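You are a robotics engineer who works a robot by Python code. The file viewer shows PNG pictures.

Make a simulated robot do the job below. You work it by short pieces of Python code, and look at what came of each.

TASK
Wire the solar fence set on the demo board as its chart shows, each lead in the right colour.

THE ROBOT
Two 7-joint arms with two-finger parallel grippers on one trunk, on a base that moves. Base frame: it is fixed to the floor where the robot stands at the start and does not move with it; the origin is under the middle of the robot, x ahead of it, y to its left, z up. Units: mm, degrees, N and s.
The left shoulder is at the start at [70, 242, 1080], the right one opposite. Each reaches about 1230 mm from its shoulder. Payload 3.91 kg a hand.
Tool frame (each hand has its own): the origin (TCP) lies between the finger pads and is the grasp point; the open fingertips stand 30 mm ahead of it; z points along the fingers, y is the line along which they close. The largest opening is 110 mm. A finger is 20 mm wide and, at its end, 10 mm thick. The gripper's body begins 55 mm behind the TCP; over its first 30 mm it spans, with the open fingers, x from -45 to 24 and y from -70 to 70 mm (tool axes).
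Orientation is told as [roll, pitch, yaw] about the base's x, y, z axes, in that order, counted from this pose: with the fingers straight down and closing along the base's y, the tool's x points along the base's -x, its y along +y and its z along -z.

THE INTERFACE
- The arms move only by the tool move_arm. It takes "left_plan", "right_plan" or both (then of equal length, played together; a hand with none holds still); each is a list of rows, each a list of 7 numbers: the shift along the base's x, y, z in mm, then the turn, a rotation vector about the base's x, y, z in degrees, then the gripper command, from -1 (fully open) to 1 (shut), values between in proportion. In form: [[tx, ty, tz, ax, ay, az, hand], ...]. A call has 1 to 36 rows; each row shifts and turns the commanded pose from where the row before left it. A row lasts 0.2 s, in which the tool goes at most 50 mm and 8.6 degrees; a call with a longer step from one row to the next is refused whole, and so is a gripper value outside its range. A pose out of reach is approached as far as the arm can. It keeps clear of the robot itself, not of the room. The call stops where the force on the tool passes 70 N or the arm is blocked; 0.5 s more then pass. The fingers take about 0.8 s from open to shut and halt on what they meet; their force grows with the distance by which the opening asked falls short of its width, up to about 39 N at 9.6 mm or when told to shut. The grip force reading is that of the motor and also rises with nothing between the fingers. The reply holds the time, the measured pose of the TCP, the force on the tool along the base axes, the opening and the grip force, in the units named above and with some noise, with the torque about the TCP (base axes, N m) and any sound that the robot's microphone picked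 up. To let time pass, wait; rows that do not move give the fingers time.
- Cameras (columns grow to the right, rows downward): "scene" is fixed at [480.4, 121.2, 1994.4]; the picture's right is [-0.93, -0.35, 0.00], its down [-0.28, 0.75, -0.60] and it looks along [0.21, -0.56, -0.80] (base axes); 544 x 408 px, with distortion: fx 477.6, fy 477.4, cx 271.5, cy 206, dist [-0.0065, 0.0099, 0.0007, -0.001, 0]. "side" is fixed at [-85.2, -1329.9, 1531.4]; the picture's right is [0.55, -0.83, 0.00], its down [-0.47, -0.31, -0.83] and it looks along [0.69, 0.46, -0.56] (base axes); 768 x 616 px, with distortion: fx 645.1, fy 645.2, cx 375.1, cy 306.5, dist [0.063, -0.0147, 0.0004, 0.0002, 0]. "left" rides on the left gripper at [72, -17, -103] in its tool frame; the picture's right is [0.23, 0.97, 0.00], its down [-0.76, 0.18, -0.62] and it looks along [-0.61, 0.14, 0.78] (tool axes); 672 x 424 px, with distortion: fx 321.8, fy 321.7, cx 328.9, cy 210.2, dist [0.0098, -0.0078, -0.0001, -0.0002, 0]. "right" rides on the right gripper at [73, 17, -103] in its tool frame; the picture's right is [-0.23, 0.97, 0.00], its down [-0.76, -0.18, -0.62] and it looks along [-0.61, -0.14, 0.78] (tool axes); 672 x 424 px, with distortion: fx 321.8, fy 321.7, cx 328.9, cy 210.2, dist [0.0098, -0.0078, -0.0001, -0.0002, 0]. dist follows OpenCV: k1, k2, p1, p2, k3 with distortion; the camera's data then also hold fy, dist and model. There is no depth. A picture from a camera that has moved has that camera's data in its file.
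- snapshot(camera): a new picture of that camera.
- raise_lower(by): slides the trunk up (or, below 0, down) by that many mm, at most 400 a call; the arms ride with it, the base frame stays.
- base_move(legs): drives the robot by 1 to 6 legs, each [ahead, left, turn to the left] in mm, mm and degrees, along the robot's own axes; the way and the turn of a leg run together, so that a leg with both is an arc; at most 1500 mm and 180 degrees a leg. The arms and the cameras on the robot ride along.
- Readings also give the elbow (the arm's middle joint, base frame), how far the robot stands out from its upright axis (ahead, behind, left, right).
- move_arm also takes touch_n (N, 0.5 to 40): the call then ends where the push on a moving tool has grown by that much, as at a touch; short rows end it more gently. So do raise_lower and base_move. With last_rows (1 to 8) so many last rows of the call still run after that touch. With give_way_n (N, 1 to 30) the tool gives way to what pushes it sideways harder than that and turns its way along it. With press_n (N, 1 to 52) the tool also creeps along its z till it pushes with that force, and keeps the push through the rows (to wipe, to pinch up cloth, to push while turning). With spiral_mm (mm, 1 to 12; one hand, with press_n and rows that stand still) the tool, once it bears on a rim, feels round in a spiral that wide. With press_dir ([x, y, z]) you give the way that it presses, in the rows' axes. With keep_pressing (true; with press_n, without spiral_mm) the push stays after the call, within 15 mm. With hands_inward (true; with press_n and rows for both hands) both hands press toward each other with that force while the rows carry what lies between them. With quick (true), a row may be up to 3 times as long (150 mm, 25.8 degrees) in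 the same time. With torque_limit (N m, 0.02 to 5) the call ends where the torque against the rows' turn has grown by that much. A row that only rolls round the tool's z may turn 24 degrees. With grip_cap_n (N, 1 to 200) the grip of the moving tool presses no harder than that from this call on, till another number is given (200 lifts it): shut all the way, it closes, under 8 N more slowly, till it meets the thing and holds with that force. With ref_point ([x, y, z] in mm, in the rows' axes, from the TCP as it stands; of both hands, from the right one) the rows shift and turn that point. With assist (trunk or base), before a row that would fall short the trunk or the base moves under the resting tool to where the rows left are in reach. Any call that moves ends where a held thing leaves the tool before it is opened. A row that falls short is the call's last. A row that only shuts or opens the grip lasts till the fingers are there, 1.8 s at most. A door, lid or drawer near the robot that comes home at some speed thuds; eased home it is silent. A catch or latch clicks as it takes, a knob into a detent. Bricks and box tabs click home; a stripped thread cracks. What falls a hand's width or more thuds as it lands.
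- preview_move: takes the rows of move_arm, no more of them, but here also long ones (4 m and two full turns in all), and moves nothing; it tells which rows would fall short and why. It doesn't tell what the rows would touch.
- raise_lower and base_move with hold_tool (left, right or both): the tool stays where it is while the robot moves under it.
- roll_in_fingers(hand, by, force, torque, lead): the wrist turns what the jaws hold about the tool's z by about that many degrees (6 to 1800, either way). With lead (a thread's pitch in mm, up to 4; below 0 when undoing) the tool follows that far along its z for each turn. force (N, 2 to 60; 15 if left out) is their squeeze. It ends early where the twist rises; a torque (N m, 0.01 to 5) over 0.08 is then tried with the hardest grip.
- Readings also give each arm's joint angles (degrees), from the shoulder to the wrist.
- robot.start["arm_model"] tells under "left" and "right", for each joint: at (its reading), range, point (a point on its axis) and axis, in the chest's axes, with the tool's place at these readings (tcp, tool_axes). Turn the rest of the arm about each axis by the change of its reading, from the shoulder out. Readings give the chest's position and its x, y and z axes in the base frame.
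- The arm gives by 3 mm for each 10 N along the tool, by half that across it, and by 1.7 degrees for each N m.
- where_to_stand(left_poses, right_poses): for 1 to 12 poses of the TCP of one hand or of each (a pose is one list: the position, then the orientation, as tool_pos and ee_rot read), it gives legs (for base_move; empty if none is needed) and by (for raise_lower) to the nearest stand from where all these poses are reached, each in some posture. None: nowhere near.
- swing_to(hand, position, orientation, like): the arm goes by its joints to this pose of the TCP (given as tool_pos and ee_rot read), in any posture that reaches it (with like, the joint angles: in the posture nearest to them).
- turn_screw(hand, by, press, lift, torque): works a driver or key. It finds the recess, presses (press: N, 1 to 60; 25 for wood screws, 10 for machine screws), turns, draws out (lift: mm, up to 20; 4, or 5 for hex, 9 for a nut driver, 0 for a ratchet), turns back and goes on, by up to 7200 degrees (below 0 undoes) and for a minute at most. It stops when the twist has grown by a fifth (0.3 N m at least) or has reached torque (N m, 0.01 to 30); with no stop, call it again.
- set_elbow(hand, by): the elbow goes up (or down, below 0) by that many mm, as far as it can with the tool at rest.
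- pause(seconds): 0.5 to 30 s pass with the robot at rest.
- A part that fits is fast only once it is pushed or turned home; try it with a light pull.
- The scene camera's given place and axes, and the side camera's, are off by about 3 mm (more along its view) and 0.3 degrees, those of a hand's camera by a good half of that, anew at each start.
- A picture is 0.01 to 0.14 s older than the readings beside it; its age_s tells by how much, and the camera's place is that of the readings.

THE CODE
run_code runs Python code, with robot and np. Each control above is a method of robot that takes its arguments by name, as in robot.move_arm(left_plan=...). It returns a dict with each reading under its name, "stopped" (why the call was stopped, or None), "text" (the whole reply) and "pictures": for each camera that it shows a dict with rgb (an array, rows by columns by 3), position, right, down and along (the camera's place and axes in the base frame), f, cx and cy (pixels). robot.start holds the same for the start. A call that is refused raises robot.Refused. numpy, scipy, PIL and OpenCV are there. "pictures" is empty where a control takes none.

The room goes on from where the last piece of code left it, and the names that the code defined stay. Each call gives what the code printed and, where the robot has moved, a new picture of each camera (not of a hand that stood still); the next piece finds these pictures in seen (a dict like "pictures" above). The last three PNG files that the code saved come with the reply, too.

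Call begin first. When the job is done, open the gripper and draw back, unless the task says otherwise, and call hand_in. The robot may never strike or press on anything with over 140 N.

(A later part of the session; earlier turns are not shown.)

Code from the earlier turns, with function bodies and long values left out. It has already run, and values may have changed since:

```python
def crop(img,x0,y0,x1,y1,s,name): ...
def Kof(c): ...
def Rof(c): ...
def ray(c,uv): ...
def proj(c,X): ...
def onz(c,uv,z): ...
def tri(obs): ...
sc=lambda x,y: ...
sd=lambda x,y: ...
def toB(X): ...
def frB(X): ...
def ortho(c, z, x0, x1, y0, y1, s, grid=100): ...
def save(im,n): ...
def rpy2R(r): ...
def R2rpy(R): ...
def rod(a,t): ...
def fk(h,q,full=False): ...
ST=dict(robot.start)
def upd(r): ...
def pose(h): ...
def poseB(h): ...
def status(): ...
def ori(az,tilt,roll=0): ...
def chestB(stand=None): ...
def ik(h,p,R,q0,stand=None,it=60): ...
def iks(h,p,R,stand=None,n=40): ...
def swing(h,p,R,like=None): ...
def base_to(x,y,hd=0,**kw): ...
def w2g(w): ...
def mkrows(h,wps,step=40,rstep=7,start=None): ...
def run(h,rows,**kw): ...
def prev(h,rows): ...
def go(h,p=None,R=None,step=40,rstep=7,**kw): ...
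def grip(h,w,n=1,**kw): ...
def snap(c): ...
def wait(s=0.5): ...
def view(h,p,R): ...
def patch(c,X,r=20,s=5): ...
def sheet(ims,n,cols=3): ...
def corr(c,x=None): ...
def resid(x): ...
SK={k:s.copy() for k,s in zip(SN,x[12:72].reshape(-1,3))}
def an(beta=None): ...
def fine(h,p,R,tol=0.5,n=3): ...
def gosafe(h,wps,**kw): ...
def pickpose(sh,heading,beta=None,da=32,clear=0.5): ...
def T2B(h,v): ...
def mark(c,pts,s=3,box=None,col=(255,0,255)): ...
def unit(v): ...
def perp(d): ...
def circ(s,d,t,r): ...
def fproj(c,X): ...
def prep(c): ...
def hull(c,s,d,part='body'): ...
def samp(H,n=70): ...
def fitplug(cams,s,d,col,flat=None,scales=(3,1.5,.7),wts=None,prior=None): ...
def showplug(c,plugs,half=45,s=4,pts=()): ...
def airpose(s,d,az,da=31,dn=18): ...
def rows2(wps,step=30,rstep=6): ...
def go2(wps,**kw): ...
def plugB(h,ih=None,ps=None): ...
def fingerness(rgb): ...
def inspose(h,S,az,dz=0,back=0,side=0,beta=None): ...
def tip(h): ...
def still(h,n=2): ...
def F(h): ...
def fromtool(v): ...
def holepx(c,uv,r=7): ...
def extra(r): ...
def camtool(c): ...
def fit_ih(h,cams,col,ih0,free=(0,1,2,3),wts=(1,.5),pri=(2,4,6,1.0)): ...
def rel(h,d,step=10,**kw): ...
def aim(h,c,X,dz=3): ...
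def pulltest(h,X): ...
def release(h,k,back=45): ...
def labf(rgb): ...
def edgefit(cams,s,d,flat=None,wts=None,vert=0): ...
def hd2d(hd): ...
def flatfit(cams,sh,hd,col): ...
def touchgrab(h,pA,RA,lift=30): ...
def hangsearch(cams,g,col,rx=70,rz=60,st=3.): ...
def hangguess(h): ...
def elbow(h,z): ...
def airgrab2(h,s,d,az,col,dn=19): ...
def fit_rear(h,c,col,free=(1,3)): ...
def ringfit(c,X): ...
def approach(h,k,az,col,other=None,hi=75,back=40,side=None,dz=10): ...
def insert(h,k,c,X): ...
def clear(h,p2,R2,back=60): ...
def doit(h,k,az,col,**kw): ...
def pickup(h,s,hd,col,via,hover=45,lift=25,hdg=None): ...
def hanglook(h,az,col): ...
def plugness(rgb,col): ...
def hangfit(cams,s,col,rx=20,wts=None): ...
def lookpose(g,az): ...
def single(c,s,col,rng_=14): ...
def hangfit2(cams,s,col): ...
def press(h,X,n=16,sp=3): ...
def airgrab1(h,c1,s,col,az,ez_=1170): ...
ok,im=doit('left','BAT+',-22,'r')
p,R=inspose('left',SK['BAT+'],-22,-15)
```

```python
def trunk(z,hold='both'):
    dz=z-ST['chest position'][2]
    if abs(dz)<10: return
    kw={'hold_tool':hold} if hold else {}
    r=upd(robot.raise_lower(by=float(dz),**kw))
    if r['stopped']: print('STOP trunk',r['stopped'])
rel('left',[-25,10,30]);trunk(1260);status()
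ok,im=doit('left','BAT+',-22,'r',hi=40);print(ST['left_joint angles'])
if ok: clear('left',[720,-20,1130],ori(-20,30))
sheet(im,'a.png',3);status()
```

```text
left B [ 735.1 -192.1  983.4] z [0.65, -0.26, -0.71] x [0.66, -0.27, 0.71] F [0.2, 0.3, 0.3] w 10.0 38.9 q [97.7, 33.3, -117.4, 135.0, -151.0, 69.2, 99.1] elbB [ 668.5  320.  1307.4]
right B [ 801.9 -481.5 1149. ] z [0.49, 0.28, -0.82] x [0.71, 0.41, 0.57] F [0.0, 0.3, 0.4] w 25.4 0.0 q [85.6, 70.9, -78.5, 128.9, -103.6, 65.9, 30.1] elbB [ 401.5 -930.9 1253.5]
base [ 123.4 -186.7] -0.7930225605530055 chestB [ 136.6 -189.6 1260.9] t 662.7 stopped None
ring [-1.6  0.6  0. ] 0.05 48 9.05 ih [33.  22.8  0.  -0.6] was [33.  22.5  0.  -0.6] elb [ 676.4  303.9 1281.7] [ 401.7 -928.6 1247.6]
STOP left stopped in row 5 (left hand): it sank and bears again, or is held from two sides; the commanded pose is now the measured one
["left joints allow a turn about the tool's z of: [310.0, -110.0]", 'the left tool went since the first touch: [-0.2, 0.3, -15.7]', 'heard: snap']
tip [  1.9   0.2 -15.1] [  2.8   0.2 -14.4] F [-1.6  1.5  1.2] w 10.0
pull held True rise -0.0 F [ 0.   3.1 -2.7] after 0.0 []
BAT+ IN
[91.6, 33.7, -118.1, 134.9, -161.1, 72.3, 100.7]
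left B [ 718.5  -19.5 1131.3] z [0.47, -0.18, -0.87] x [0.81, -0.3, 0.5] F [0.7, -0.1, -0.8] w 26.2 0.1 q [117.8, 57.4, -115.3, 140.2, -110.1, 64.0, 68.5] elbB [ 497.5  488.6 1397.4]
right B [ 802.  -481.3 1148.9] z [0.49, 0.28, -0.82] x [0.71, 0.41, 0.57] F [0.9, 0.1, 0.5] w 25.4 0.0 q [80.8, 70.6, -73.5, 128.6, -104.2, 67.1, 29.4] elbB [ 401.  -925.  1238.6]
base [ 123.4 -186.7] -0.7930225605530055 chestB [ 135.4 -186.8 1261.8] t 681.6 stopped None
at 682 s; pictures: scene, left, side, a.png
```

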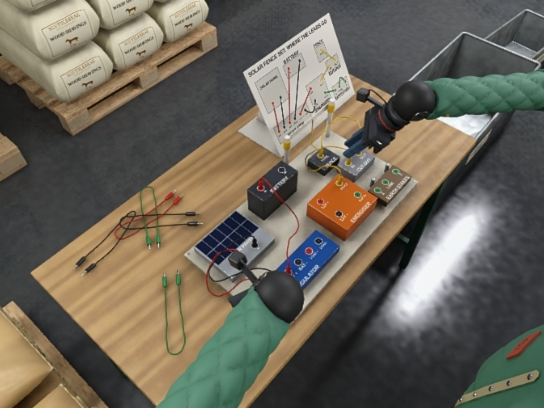

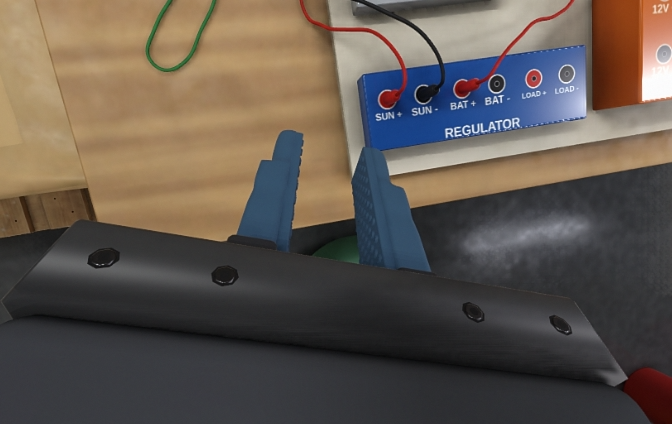

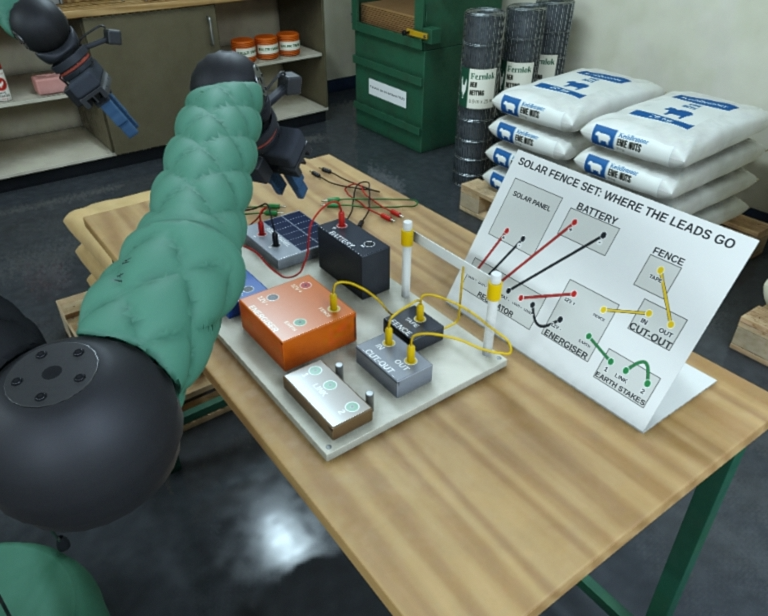

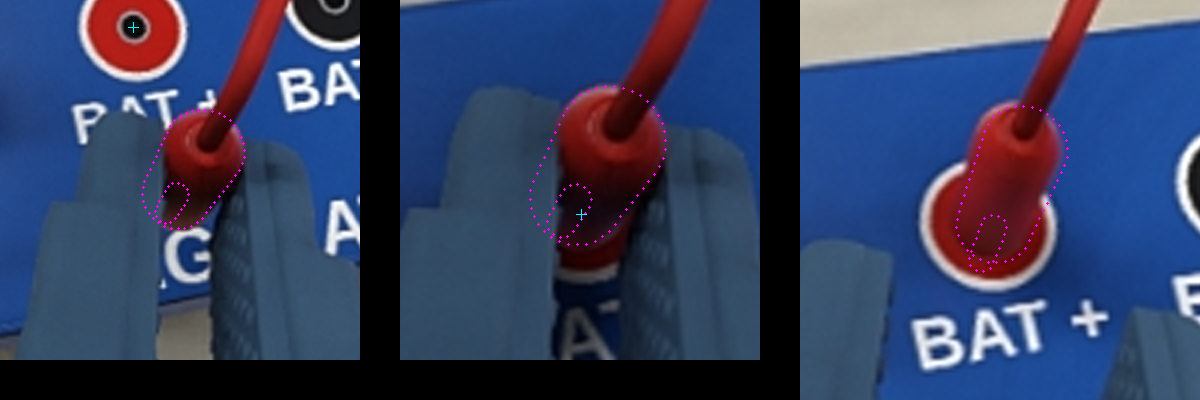

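```python
go2([{'left':([800,60,1200],ori(-25,25)),'right':([700,-520,1200],ori(25,30))}])
trunk(1330,None)
base_to(310,-60)
grip('left',110)
gosafe('left',[([1190,110,1050],ori(-30,28))]);wait(.8);ck=snap('left')
pl=[flatfit([ck],sh,hd,'k') for sh,hd in [([1243.5,134.5],102),([1209,129],92)]];print(pl)
save(showplug(ck,[(s,hd2d(h)) for s,h,q in pl],70,5),'a.png')
s,hd,q=pl[0];pA,RA=pickpose(s,hd,da=33.5)
via=[([1220,110,1050],ori(-60,0)),(pA+[0,10,110],ori(hd+180,-25))]
print(prev('left',mkrows('left',via+[(pA,RA)])));status()
```

```text
[(array([1242.8,  132.3,  855.9]), 101.39278725134466, np.float64(0.5416259765625)), (array([1208.6,  127. ,  855.9]), 92.57580013038401, np.float64(0.6484373807907104))]
every row is in reach
left B [1194.   111.2 1049.2] z [0.41, -0.24, -0.88] x [0.76, -0.44, 0.47] F [-0.2, 0.2, -0.4] w 109.9 0.1 q [100.8, 42.2, -116.8, 99.1, -101.1, 44.3, 33.5] elbB [ 801.9  520.3 1396.9]
right B [ 884.1 -390.5 1267.6] z [0.45, 0.21, -0.87] x [0.79, 0.37, 0.5] F [-0.6, 0.2, -0.1] w 25.4 0.1 q [87.1, 80.0, -71.5, 138.4, -95.5, 75.6, 34.4] elbB [ 506.  -828.  1335.9]
base [308.9 -60.1] -0.7930225605530055 chestB [ 320.5  -58.9 1330.9] t 692.1 stopped None
at 692 s; pictures: scene, right, left, side, a.png
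```

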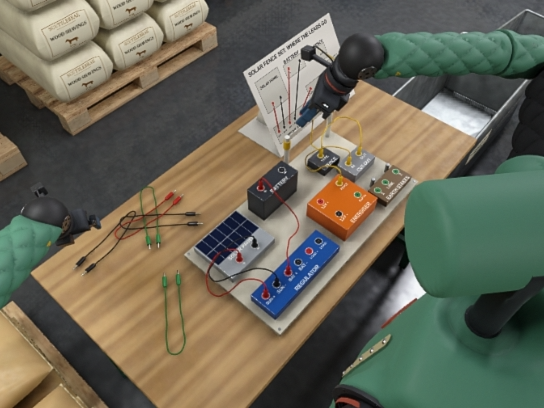

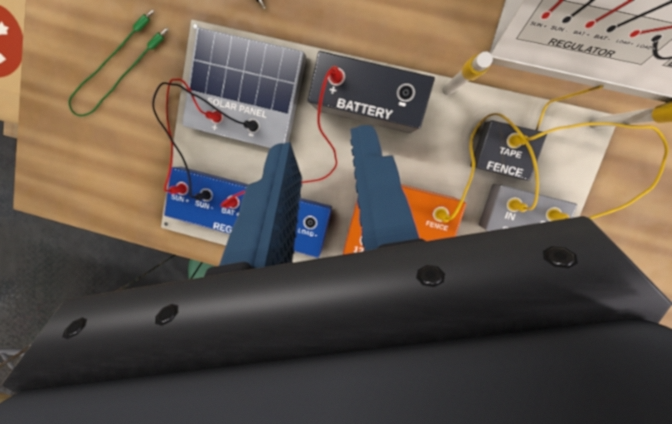

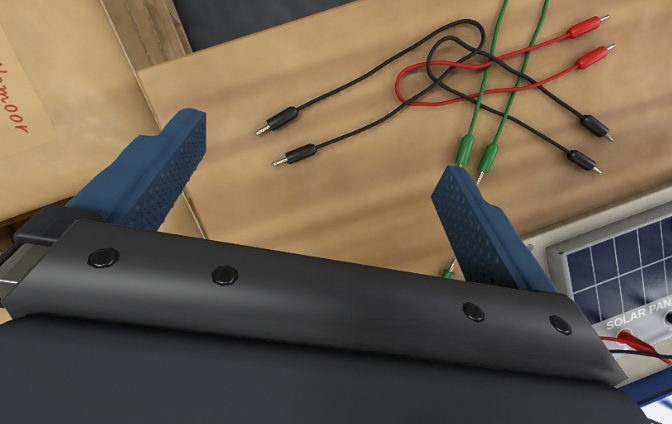

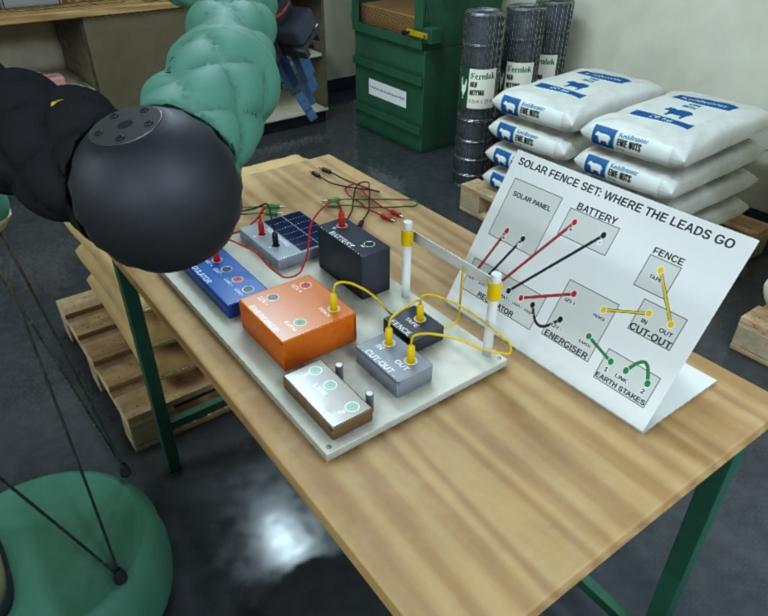

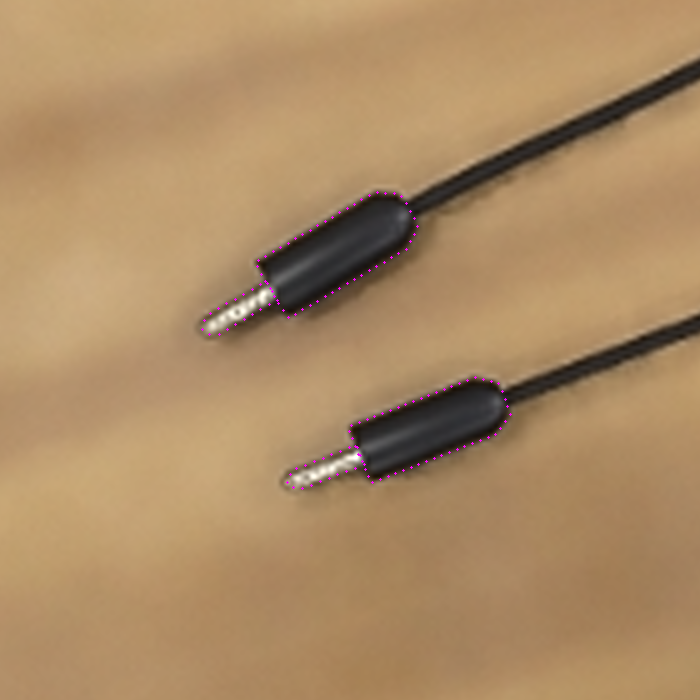

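```python
im=pickup('left',s,hd,'k',via);sheet(im,'a.png',3)
if 9<ST['left_grip_width']<12:
    ok=gosafe('left',[([1250,70,1000],ori(-78,-25)),([1250,-50,1080],ori(-70,0))],step=15,rstep=4)
wait();status()
cs=snap('scene');cd=snap('side');sheet([mark(cs,[],5,(70,130,260,290)),mark(cd,[],5,(280,90,470,250))],'b.png',2)
```

```text
refit [-1.1  3.7  0. ] 0.1 0.51
touch True [-1.1 -1.1 -0.2] [-1.3 -0.   0.8]
w 10.5 39.3 [ 1.1 -0.   0.5]
w 10.5 [-0.  -0.5  0.5]
[33.  23.   0.  -0.3]
left B [1250.8  -51.4 1080.5] z [-0.0, 0.01, -1.0] x [0.34, -0.94, -0.01] F [-0.2, 0.7, 0.0] w 10.5 38.8 q [95.7, 18.0, -106.2, 71.0, -80.4, 78.1, -18.3] elbB [ 906.4  310.6 1377.5]
right B [ 883.9 -390.9 1268.2] z [0.45, 0.21, -0.87] x [0.78, 0.37, 0.5] F [0.0, -0.2, -0.8] w 25.4 0.1 q [84.0, 79.6, -68.2, 138.7, -96.0, 76.3, 34.7] elbB [ 502.2 -826.4 1334.9]
base [308.9 -60.1] -0.7930225605530055 chestB [ 322.3  -62.  1332.3] t 711.4 stopped None
at 711 s; pictures: scene, left, side, a.png, b.png
```

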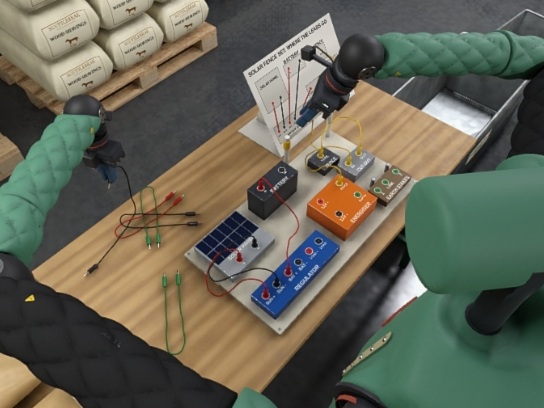

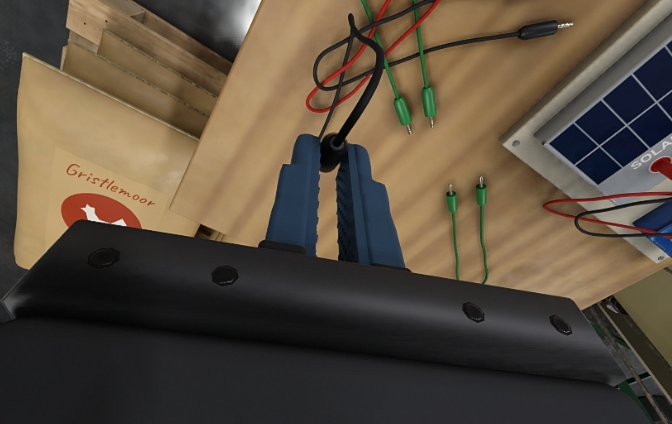

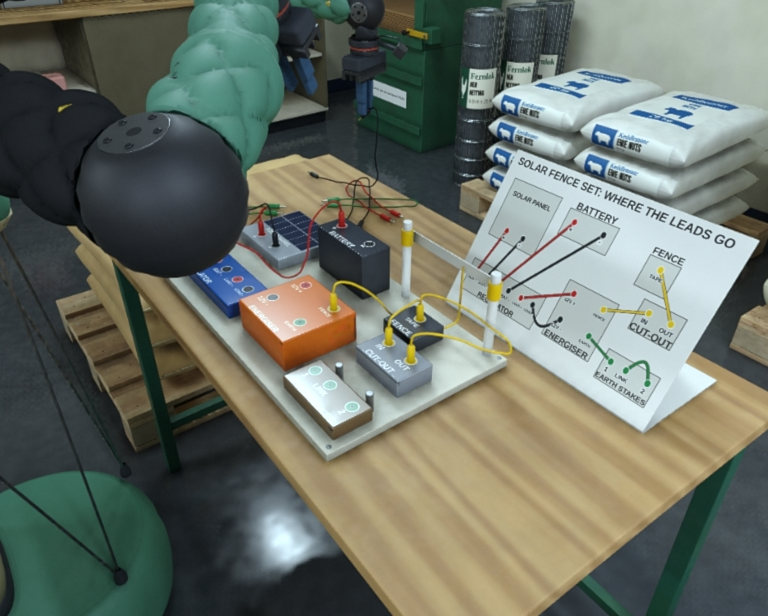

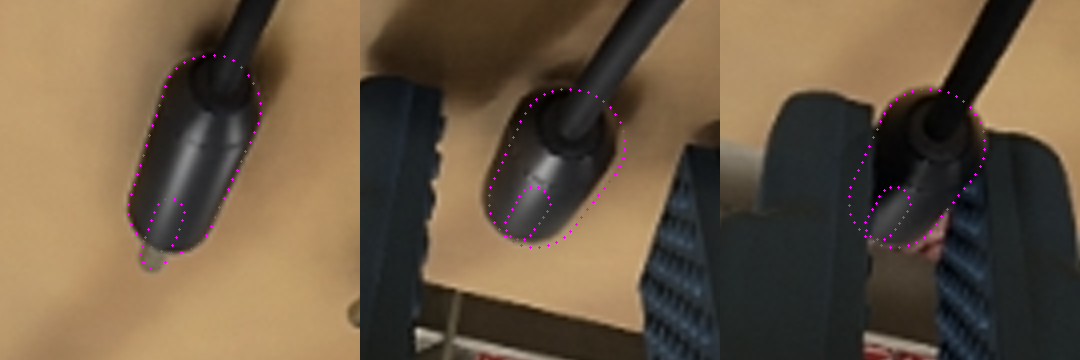

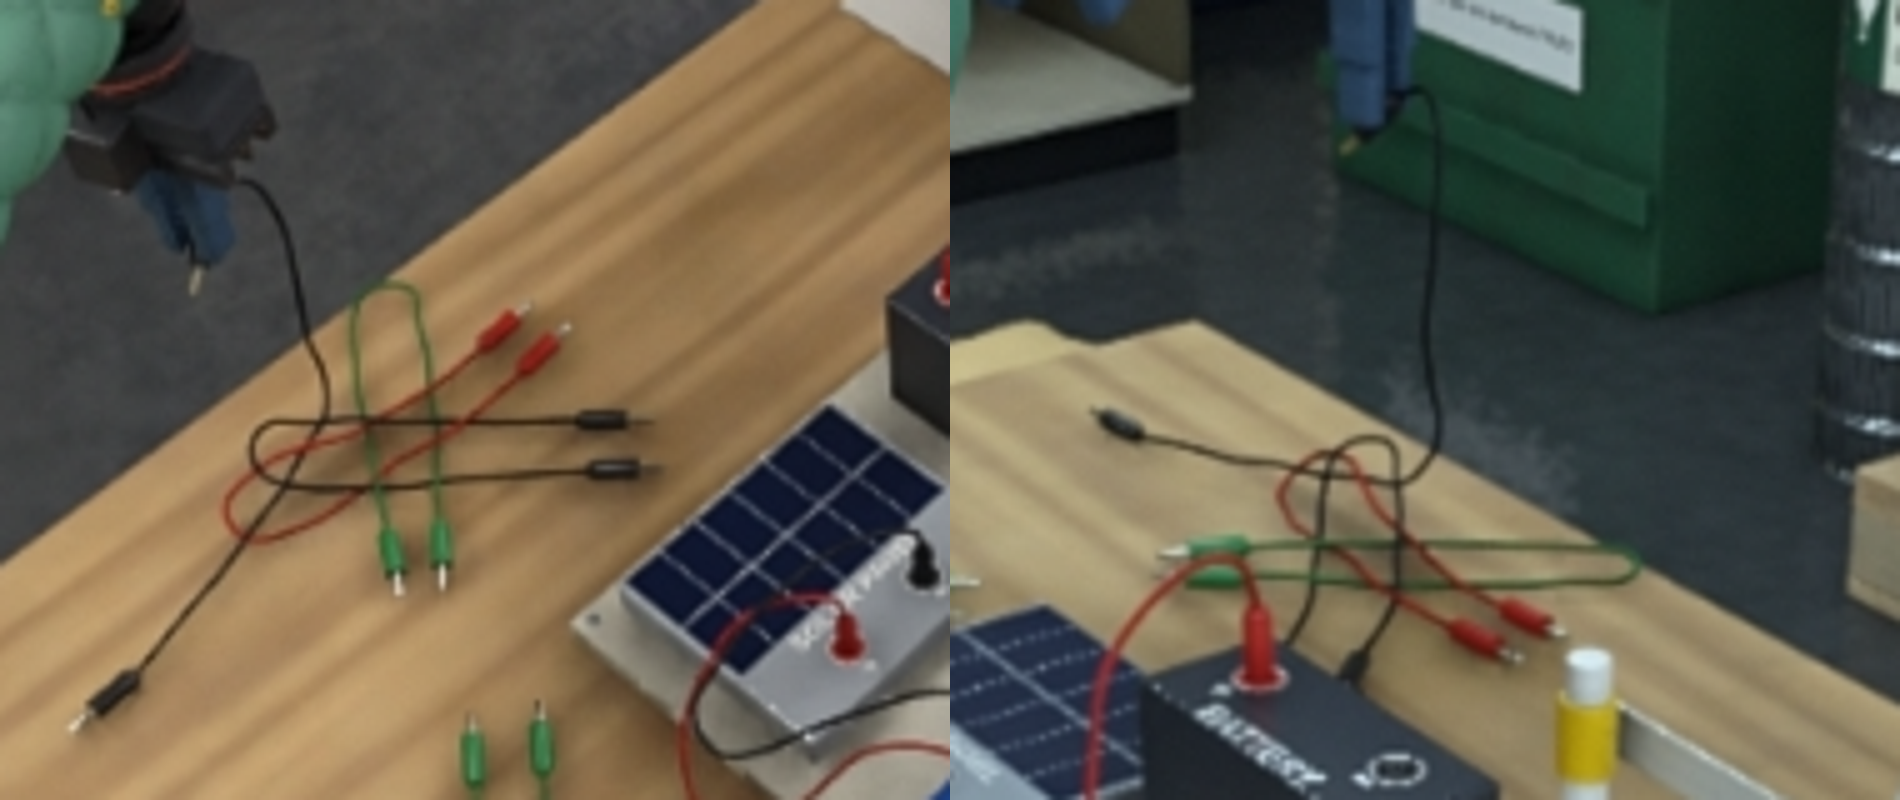

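```python
def pull(h,p,R,tn=5):
    rows=mkrows(h,[(p,R)],step=5,rstep=2);t=prev(h,mkrows(h,[(p,R)]))
    if 'every row' not in t: print(t);return False
    r=run(h,rows,touch_n=tn);print([l for l in extra(r) if 'heard' in l],F(h));return not r['stopped']
ims=[]
for p,R in [([1250,-140,1100],ori(-70,0)),([1245,-210,1125],ori(-70,0))]:
    if not pull('left',p,R): break
    wait();cd=snap('side');cl=snap('left');ims+=[mark(cd,[],4,(280,90,470,250)),mark(cl,[],2,(130,0,510,250))]
sheet(ims,'a.png',2)
```

```text
[] [-0.2  0.2 -0.4]
[] [-0.1 -0.5 -0.8]
at 721 s; pictures: scene, left, side, a.png
```

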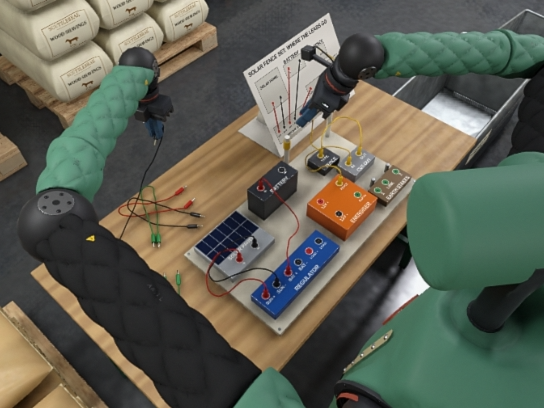

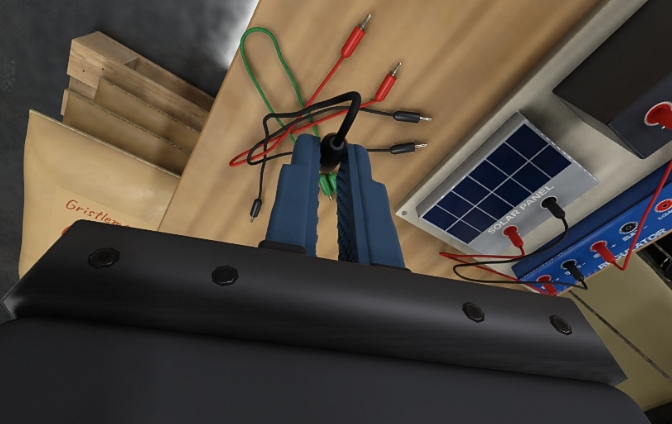

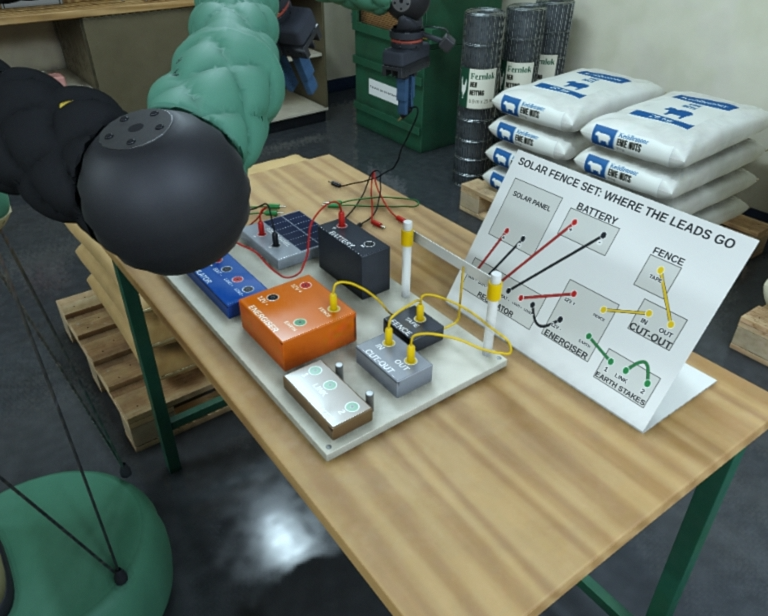

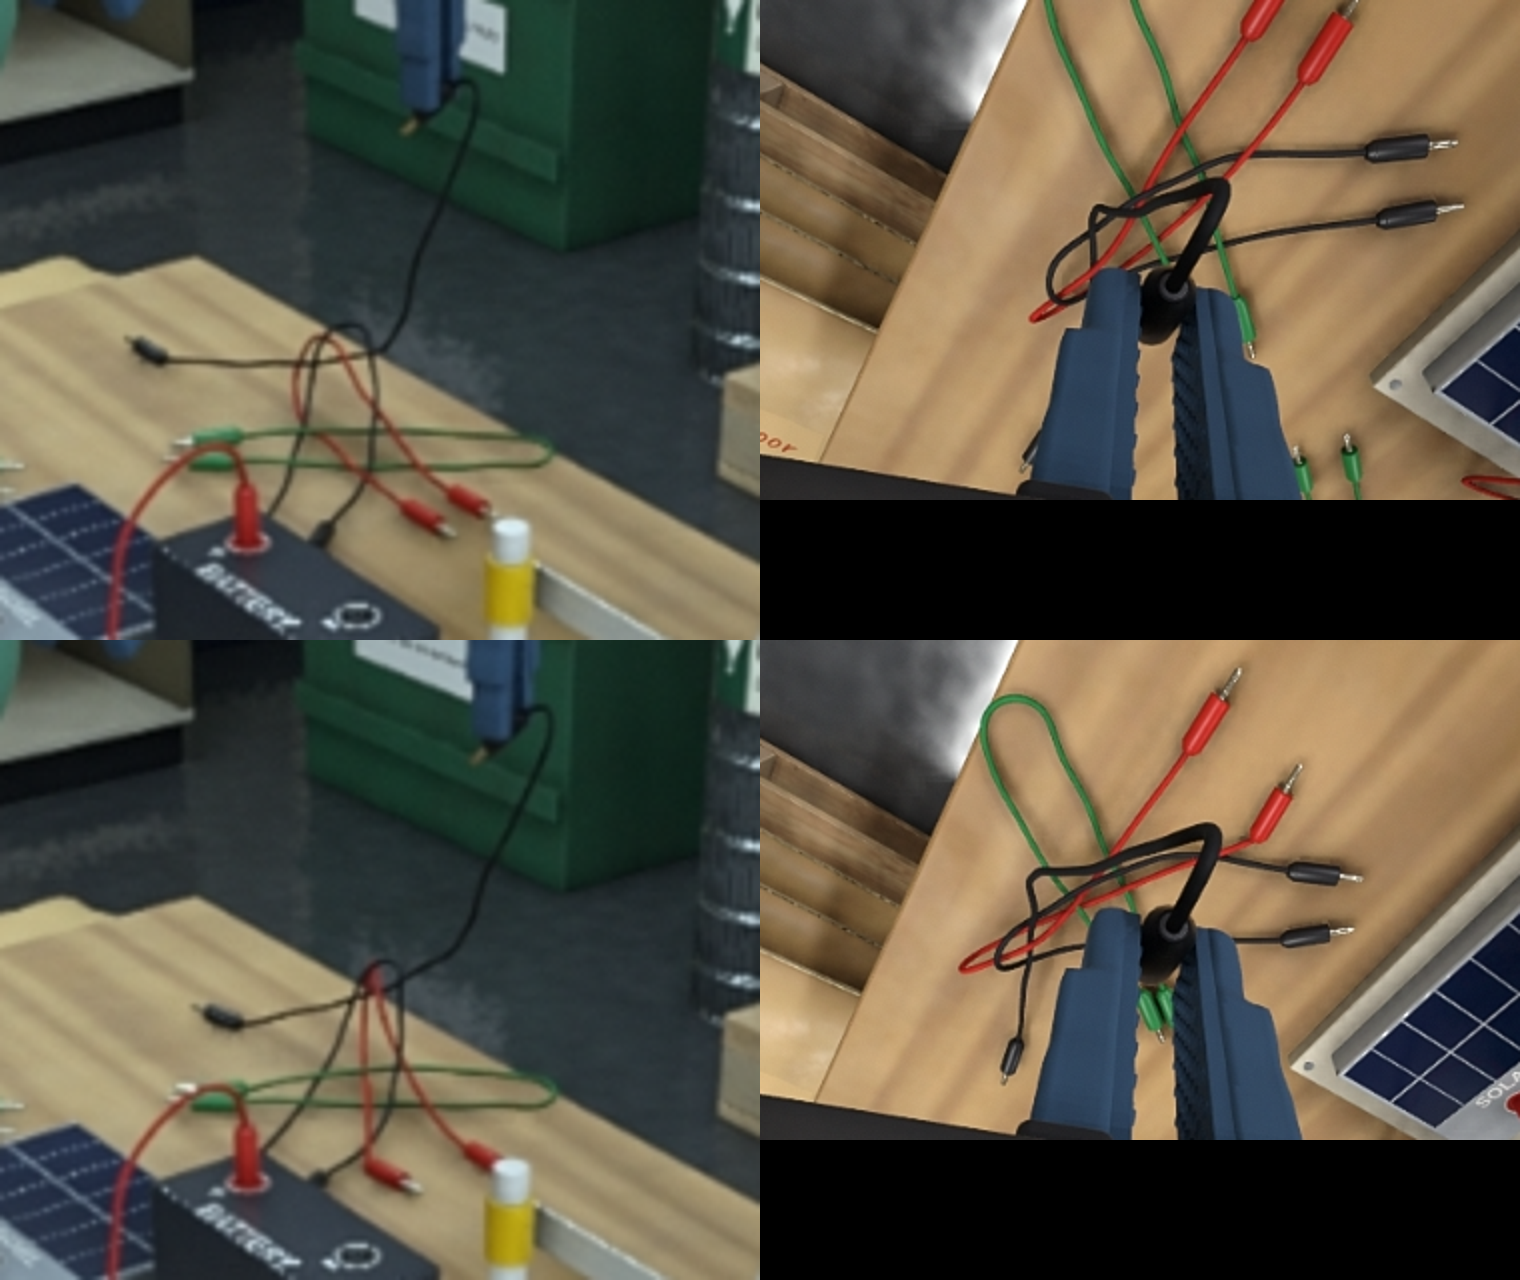

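```python
ims=[]
for p,R in [([1225,-90,1160],ori(-70,0)),([1220,-30,1220],ori(-70,0))]:
    if not pull('left',p,R): break
    wait();cd=snap('side');cs=snap('scene');ims+=[mark(cd,[],4,(280,90,470,250)),mark(cs,[],5,(80,150,232,278))]
sheet(ims,'a.png',2)
```

```text
[] [-0.1 -0.5  0.6]
[] [ 1.5 -0.3 -0.4]
at 735 s; pictures: scene, left, side, a.png
```

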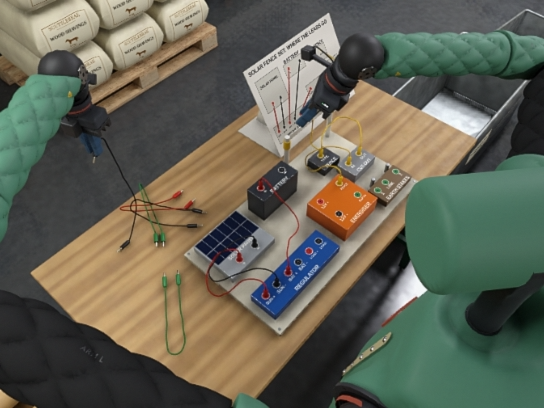

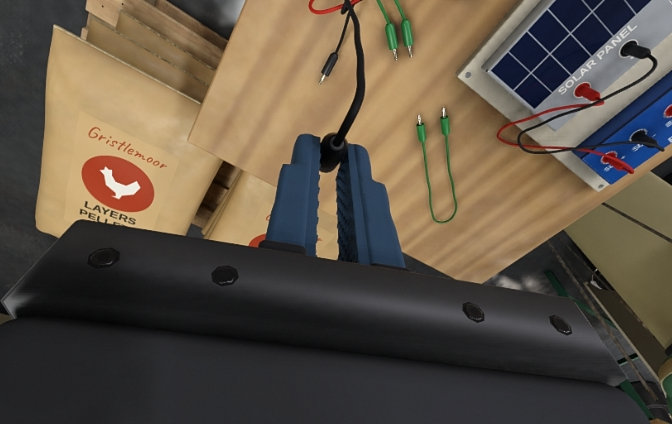

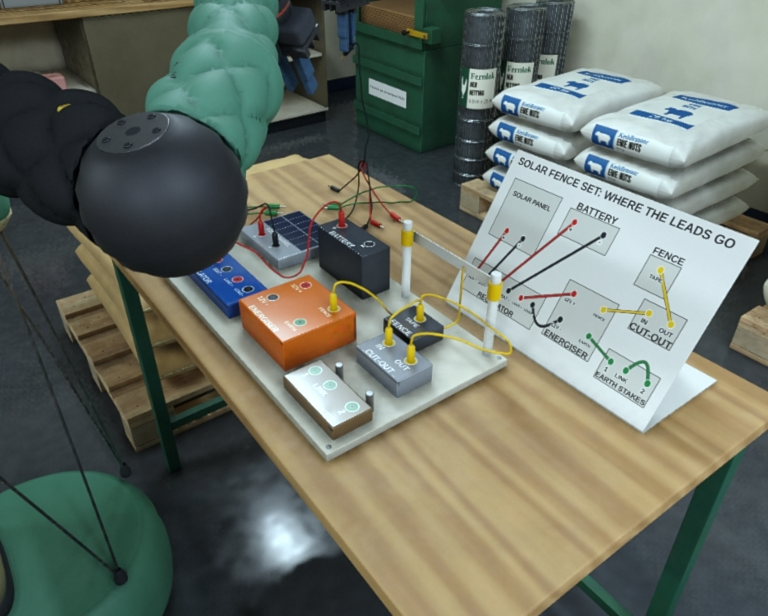

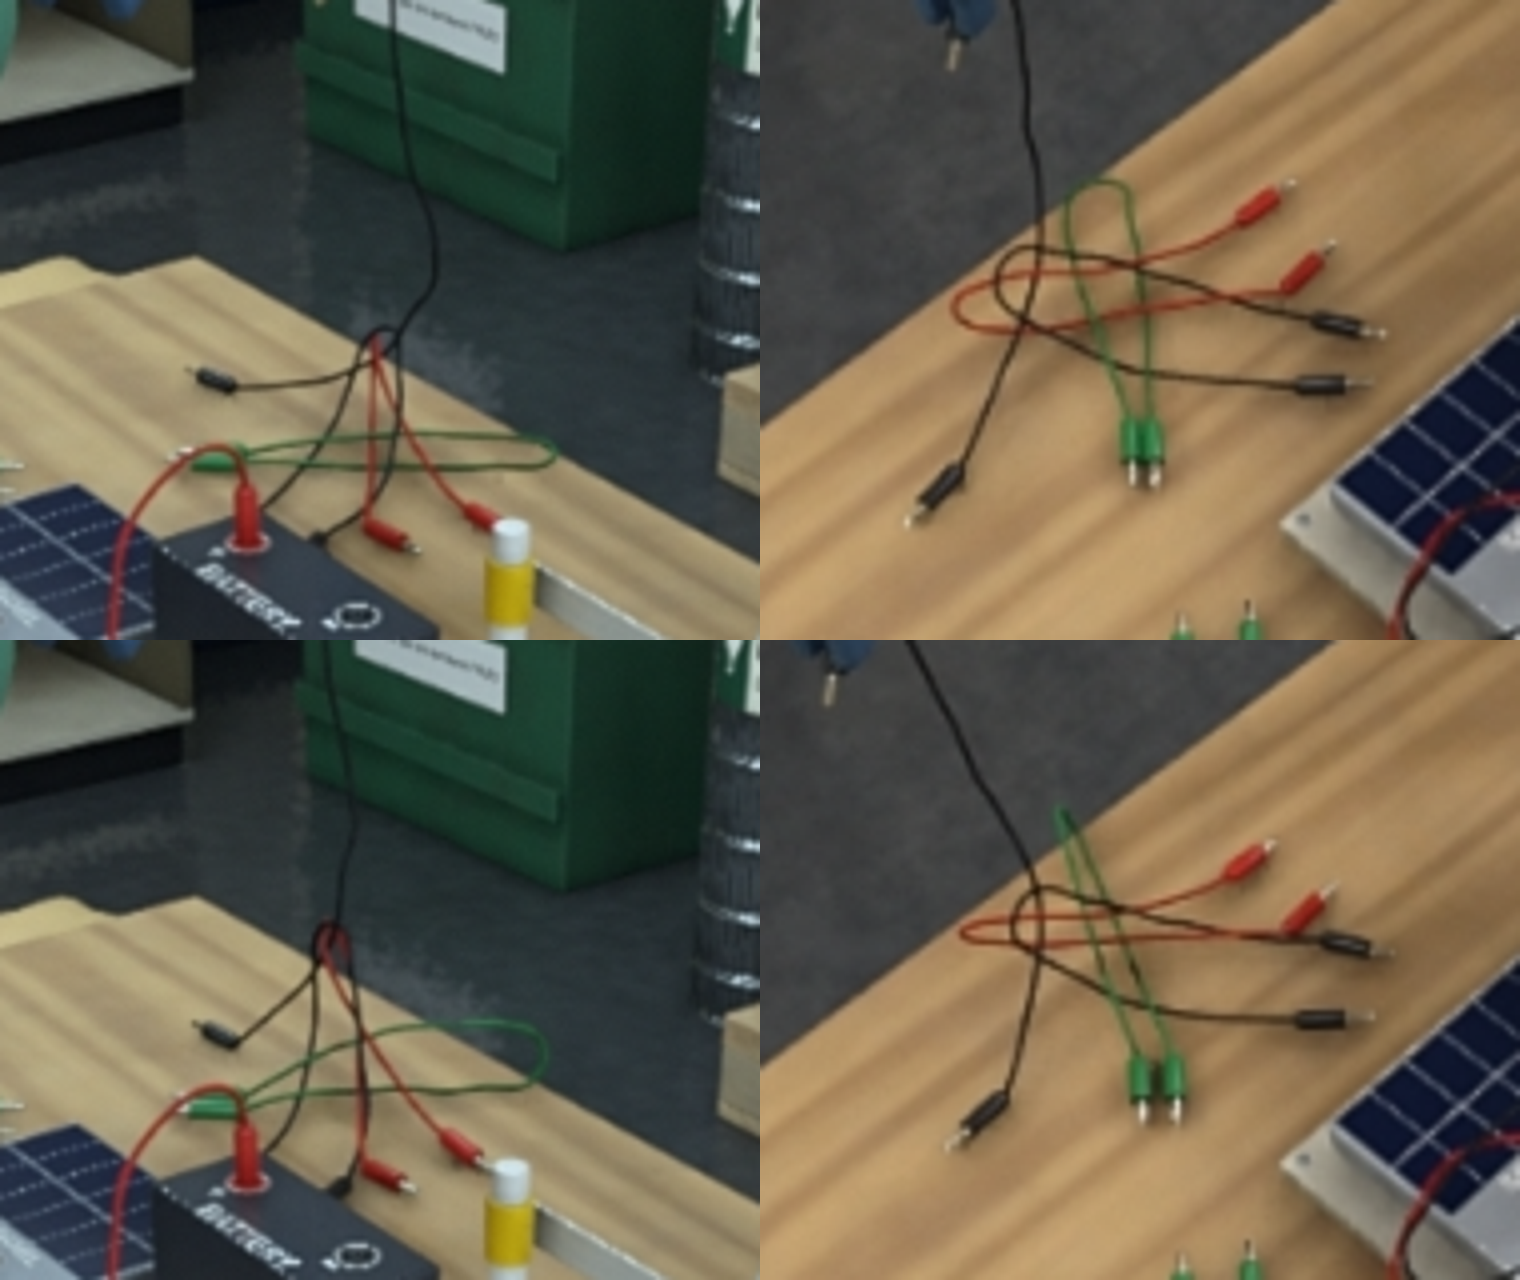

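```python
grip('right',70)
gosafe('right',[([1000,-290,1150],ori(50,40)),([1110,-175,1040],ori(58,48))],step=25);wait(.8);status()
cr=snap('right');cd=snap('side');cs=snap('scene')
save(mark(cr,[],3,(120,0,520,260)),'a.png')
sheet([mark(cd,[],6,(310,130,440,250)),mark(cs,[],6,(100,160,230,280))],'b.png',2)
```

```text
left B [1220.3  -30.6 1219.4] z [0.0, -0.0, -1.0] x [0.34, -0.94, 0.0] F [0.0, -0.2, -0.7] w 10.5 38.7 q [103.6, 22.7, -102.7, 78.5, -76.8, 84.9, -15.7] elbB [ 881.3  355.5 1452. ]
right B [1110.2 -173.4 1040.4] z [0.4, 0.63, -0.67] x [0.35, 0.57, 0.74] F [-0.4, -0.3, 0.5] w 69.8 0.1 q [66.5, 49.8, -78.0, 109.3, -106.8, 40.9, -0.3] elbB [ 724.5 -694.5 1191.8]
base [308.9 -60.1] -0.7930225605530055 chestB [ 324.6  -61.1 1336.1] t 740.5 stopped None
at 741 s; pictures: scene, right, side, a.png, b.png
```

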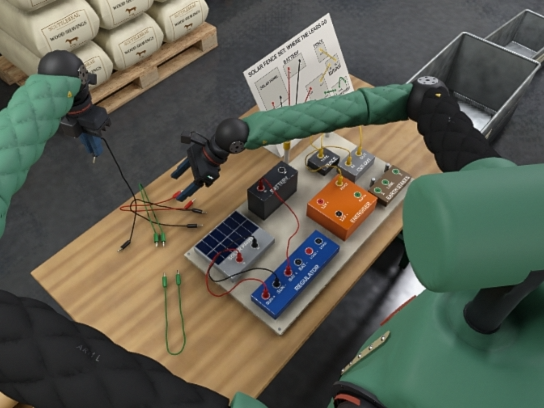

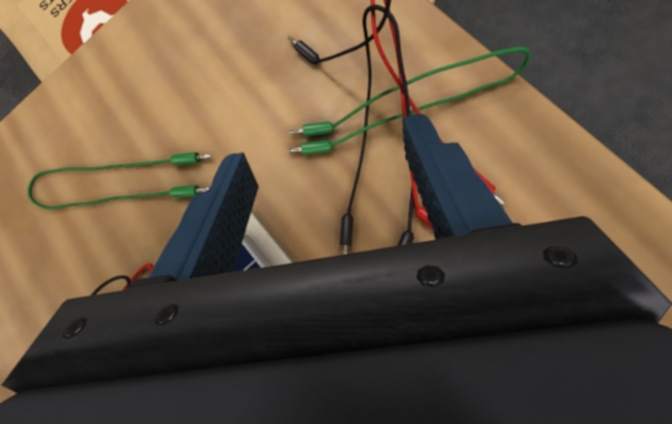

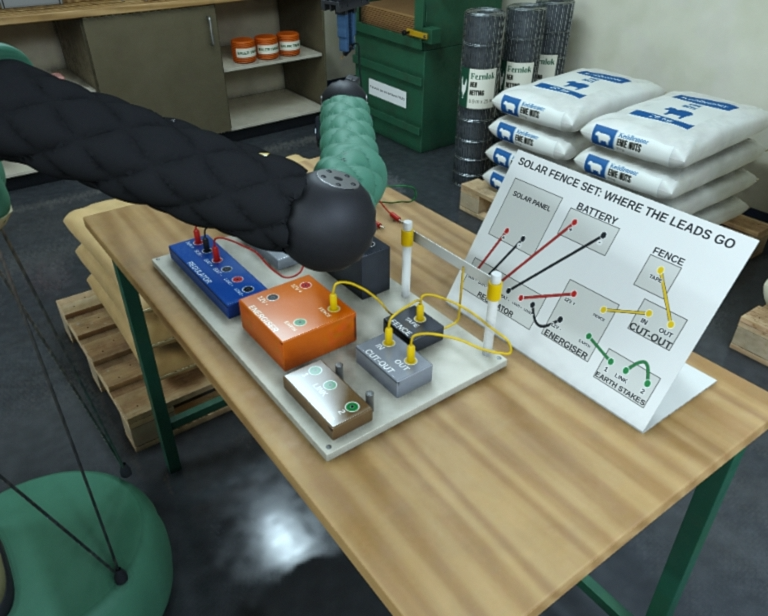

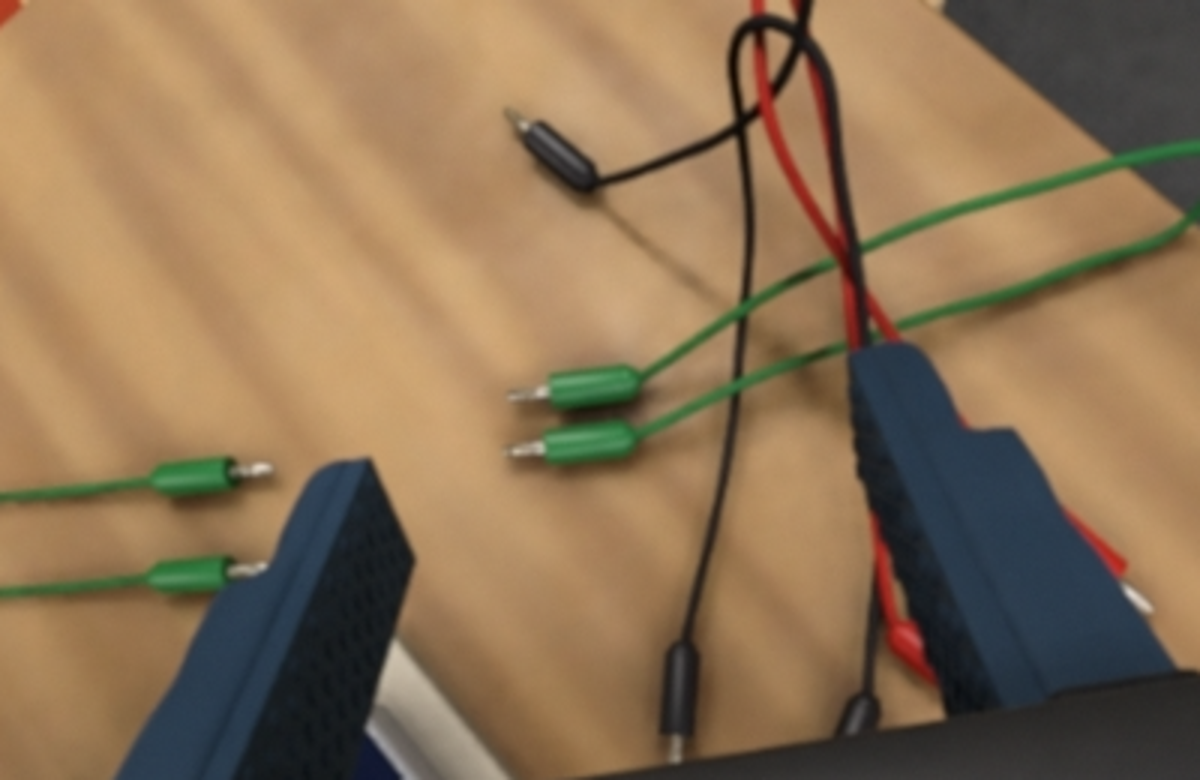

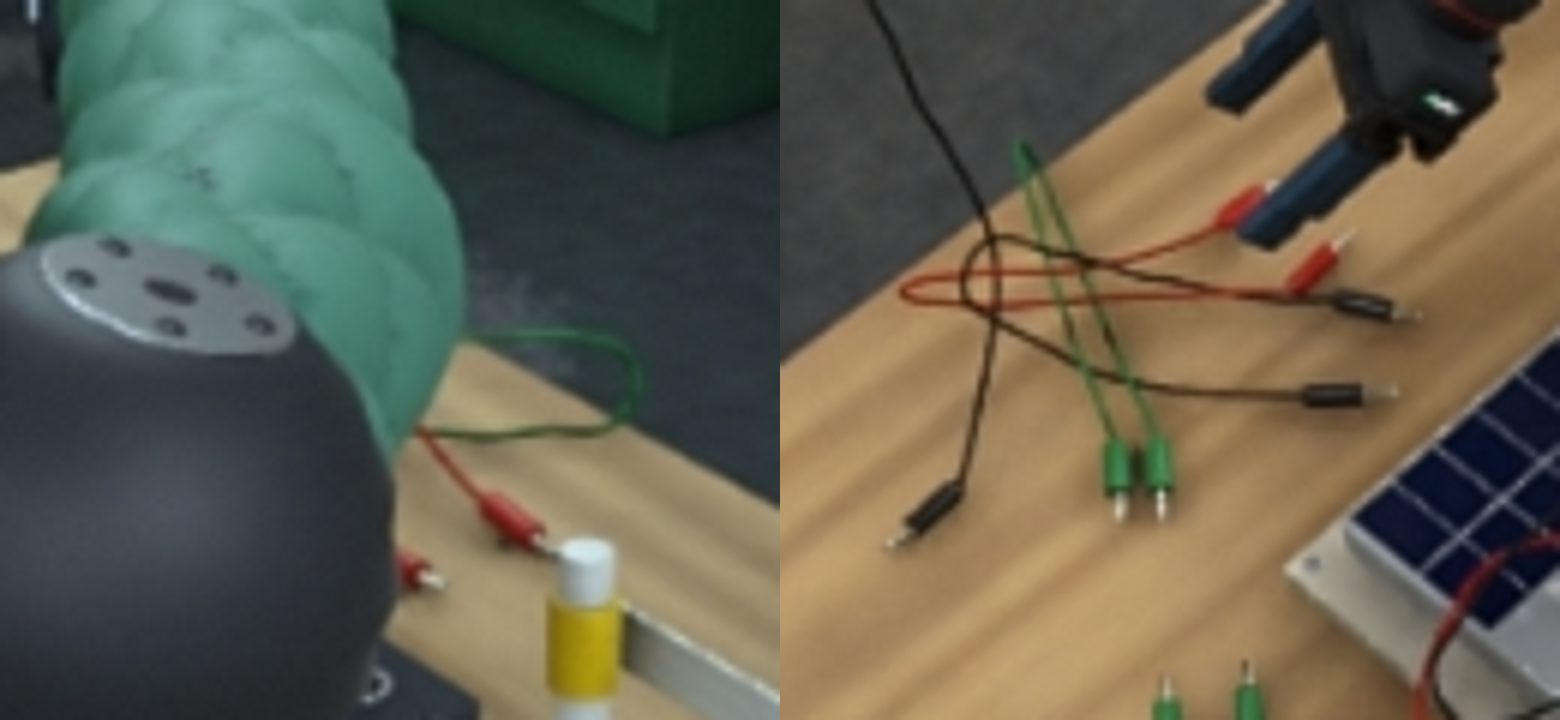

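```python
ra=lambda x,y:(120+(x+.5)/3-.5,(y+.5)/3-.5)
sb=lambda x,y:(100+(x-780+.5)/6-.5,160+(y+.5)/6-.5)
for n,a,b in [('K3 apex',(765,20),(965,278)),('K2xK3a',(742,128),(996,318)),('K2xK3b',(802,40),(993,238)),('GaxK3a',(742,310),(1093,373)),('GbxK3a',(738,385),(1135,385)),('K2b rear',(597,182),(962,482)),('Ga rear',(640,378),(1113,440)),('GaxRb',(845,255),(1063,300))]:
    X,e=tri([(corr(cr),ra(*a)),(corr(cs),sb(*b))]);print(n,toB(X),np.array(e))
def curve3(c1,pts1,c2,pts2):
    pts2=np.array(pts2,float);t=np.linspace(0,len(pts2)-1,200);Q=np.c_[np.interp(t,range(len(pts2)),pts2[:,0]),np.interp(t,range(len(pts2)),pts2[:,1])]
    out=[]
    for a in pts1:
        r=[tri([(c1,a),(c2,q)]) for q in Q];i=np.argmin([e[0] for X,e in r]);out.append(np.r_[toB(r[i][0]),r[i][1][0]])
    return np.array(out)
print('Ra',curve3(corr(cr),[ra(*p) for p in [(760,40),(770,110),(800,190),(845,260),(895,335)]],corr(cs),[sb(*p) for p in [(905,288),(950,275),(1010,270),(1090,265),(1160,252),(1220,226)]]))
print('Rb',curve3(corr(cr),[ra(*p) for p in [(805,30),(820,100),(835,200),(850,330)]],corr(cs),[sb(*p) for p in [(905,296),(950,302),(1010,303),(1090,297),(1200,293),(1290,291)]]))
print('K3b',curve3(corr(cr),[ra(*p) for p in [(825,70),(835,140),(850,240),(862,330)]],corr(cs),[sb(*p) for p in [(975,245),(1000,236),(1050,248),(1120,270),(1200,289),(1330,300)]]))
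```

```text
K3 apex [1231.9  -64.8  938. ] [1.7 1.7]
K2xK3a [1220.7  -67.7  912.6] [0.6 0.6]
K2xK3b [1227.9  -83.4  952.1] [0.2 0.2]
GaxK3a [1196.   -91.1  867.9] [3.2 3.2]
GbxK3a [1182.4 -104.1  855.7] [2.1 2.1]
K2b rear [1198.7  -13.7  856.2] [0.4 0.4]
Ga rear [1163.3  -77.2  855. ] [0.6 0.6]
GaxRb [1226.3 -105.1  884.2] [0.7 0.7]
Ra [[1228.   -68.4  940.     0.1]
 [1218.7  -82.3  936.5    0.1]
 [1213.4  -99.2  926.5    0. ]
 [1214.8 -115.7  910.7    0. ]
 [1215.8 -136.2  894.6    0.1]]
Rb [[1255.6  -55.6  908.2    0.1]
 [1249.   -69.3  897.9    0.1]
 [1235.5  -91.1  887.9    0.2]
 [1213.  -122.2  881.2    0. ]]
K3b [[1230.1  -89.3  945.3    0. ]
 [1224.5  -99.5  934.9    0.1]
 [1216.6 -114.9  917.     0.2]
 [1208.8 -129.9  898.5    0.1]]
at 741 s; pictures: none, as the robot has not moved
```

```python
R=ori(70,45);pg=np.array([1217,-109,922.])-18*R[:,2]
grip('right',36)
gosafe('right',[(pg-R[:,2]*55,R)],step=20);wait();c0=snap('right')
gosafe('right',[(pg,R)],step=8);wait();c1=snap('right')
sheet([mark(c0,[[1217,-109,922.]],3,(200,0,450,220)),mark(c1,[[1217,-109,922.]],3,(200,0,450,220))],'a.png',2);status()
```

```text
left B [1219.6  -29.9 1218.8] z [0.0, -0.0, -1.0] x [0.34, -0.94, 0.0] F [0.0, 0.9, -0.3] w 10.5 38.6 q [103.7, 22.7, -102.7, 78.6, -76.8, 84.9, -15.5] elbB [ 881.1  355.9 1449.8]
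right B [1212.  -120.5  937.3] z [0.24, 0.66, -0.71] x [0.24, 0.67, 0.71] F [0.4, -0.2, 0.1] w 35.8 0.2 q [64.1, 35.5, -78.1, 84.9, -88.3, 43.7, -33.3] elbB [ 795.7 -587.8 1142.2]
base [308.9 -60.1] -0.7930225605530055 chestB [ 325.5  -59.9 1335.9] t 746.1 stopped None
at 746 s; pictures: scene, right, side, a.png
```

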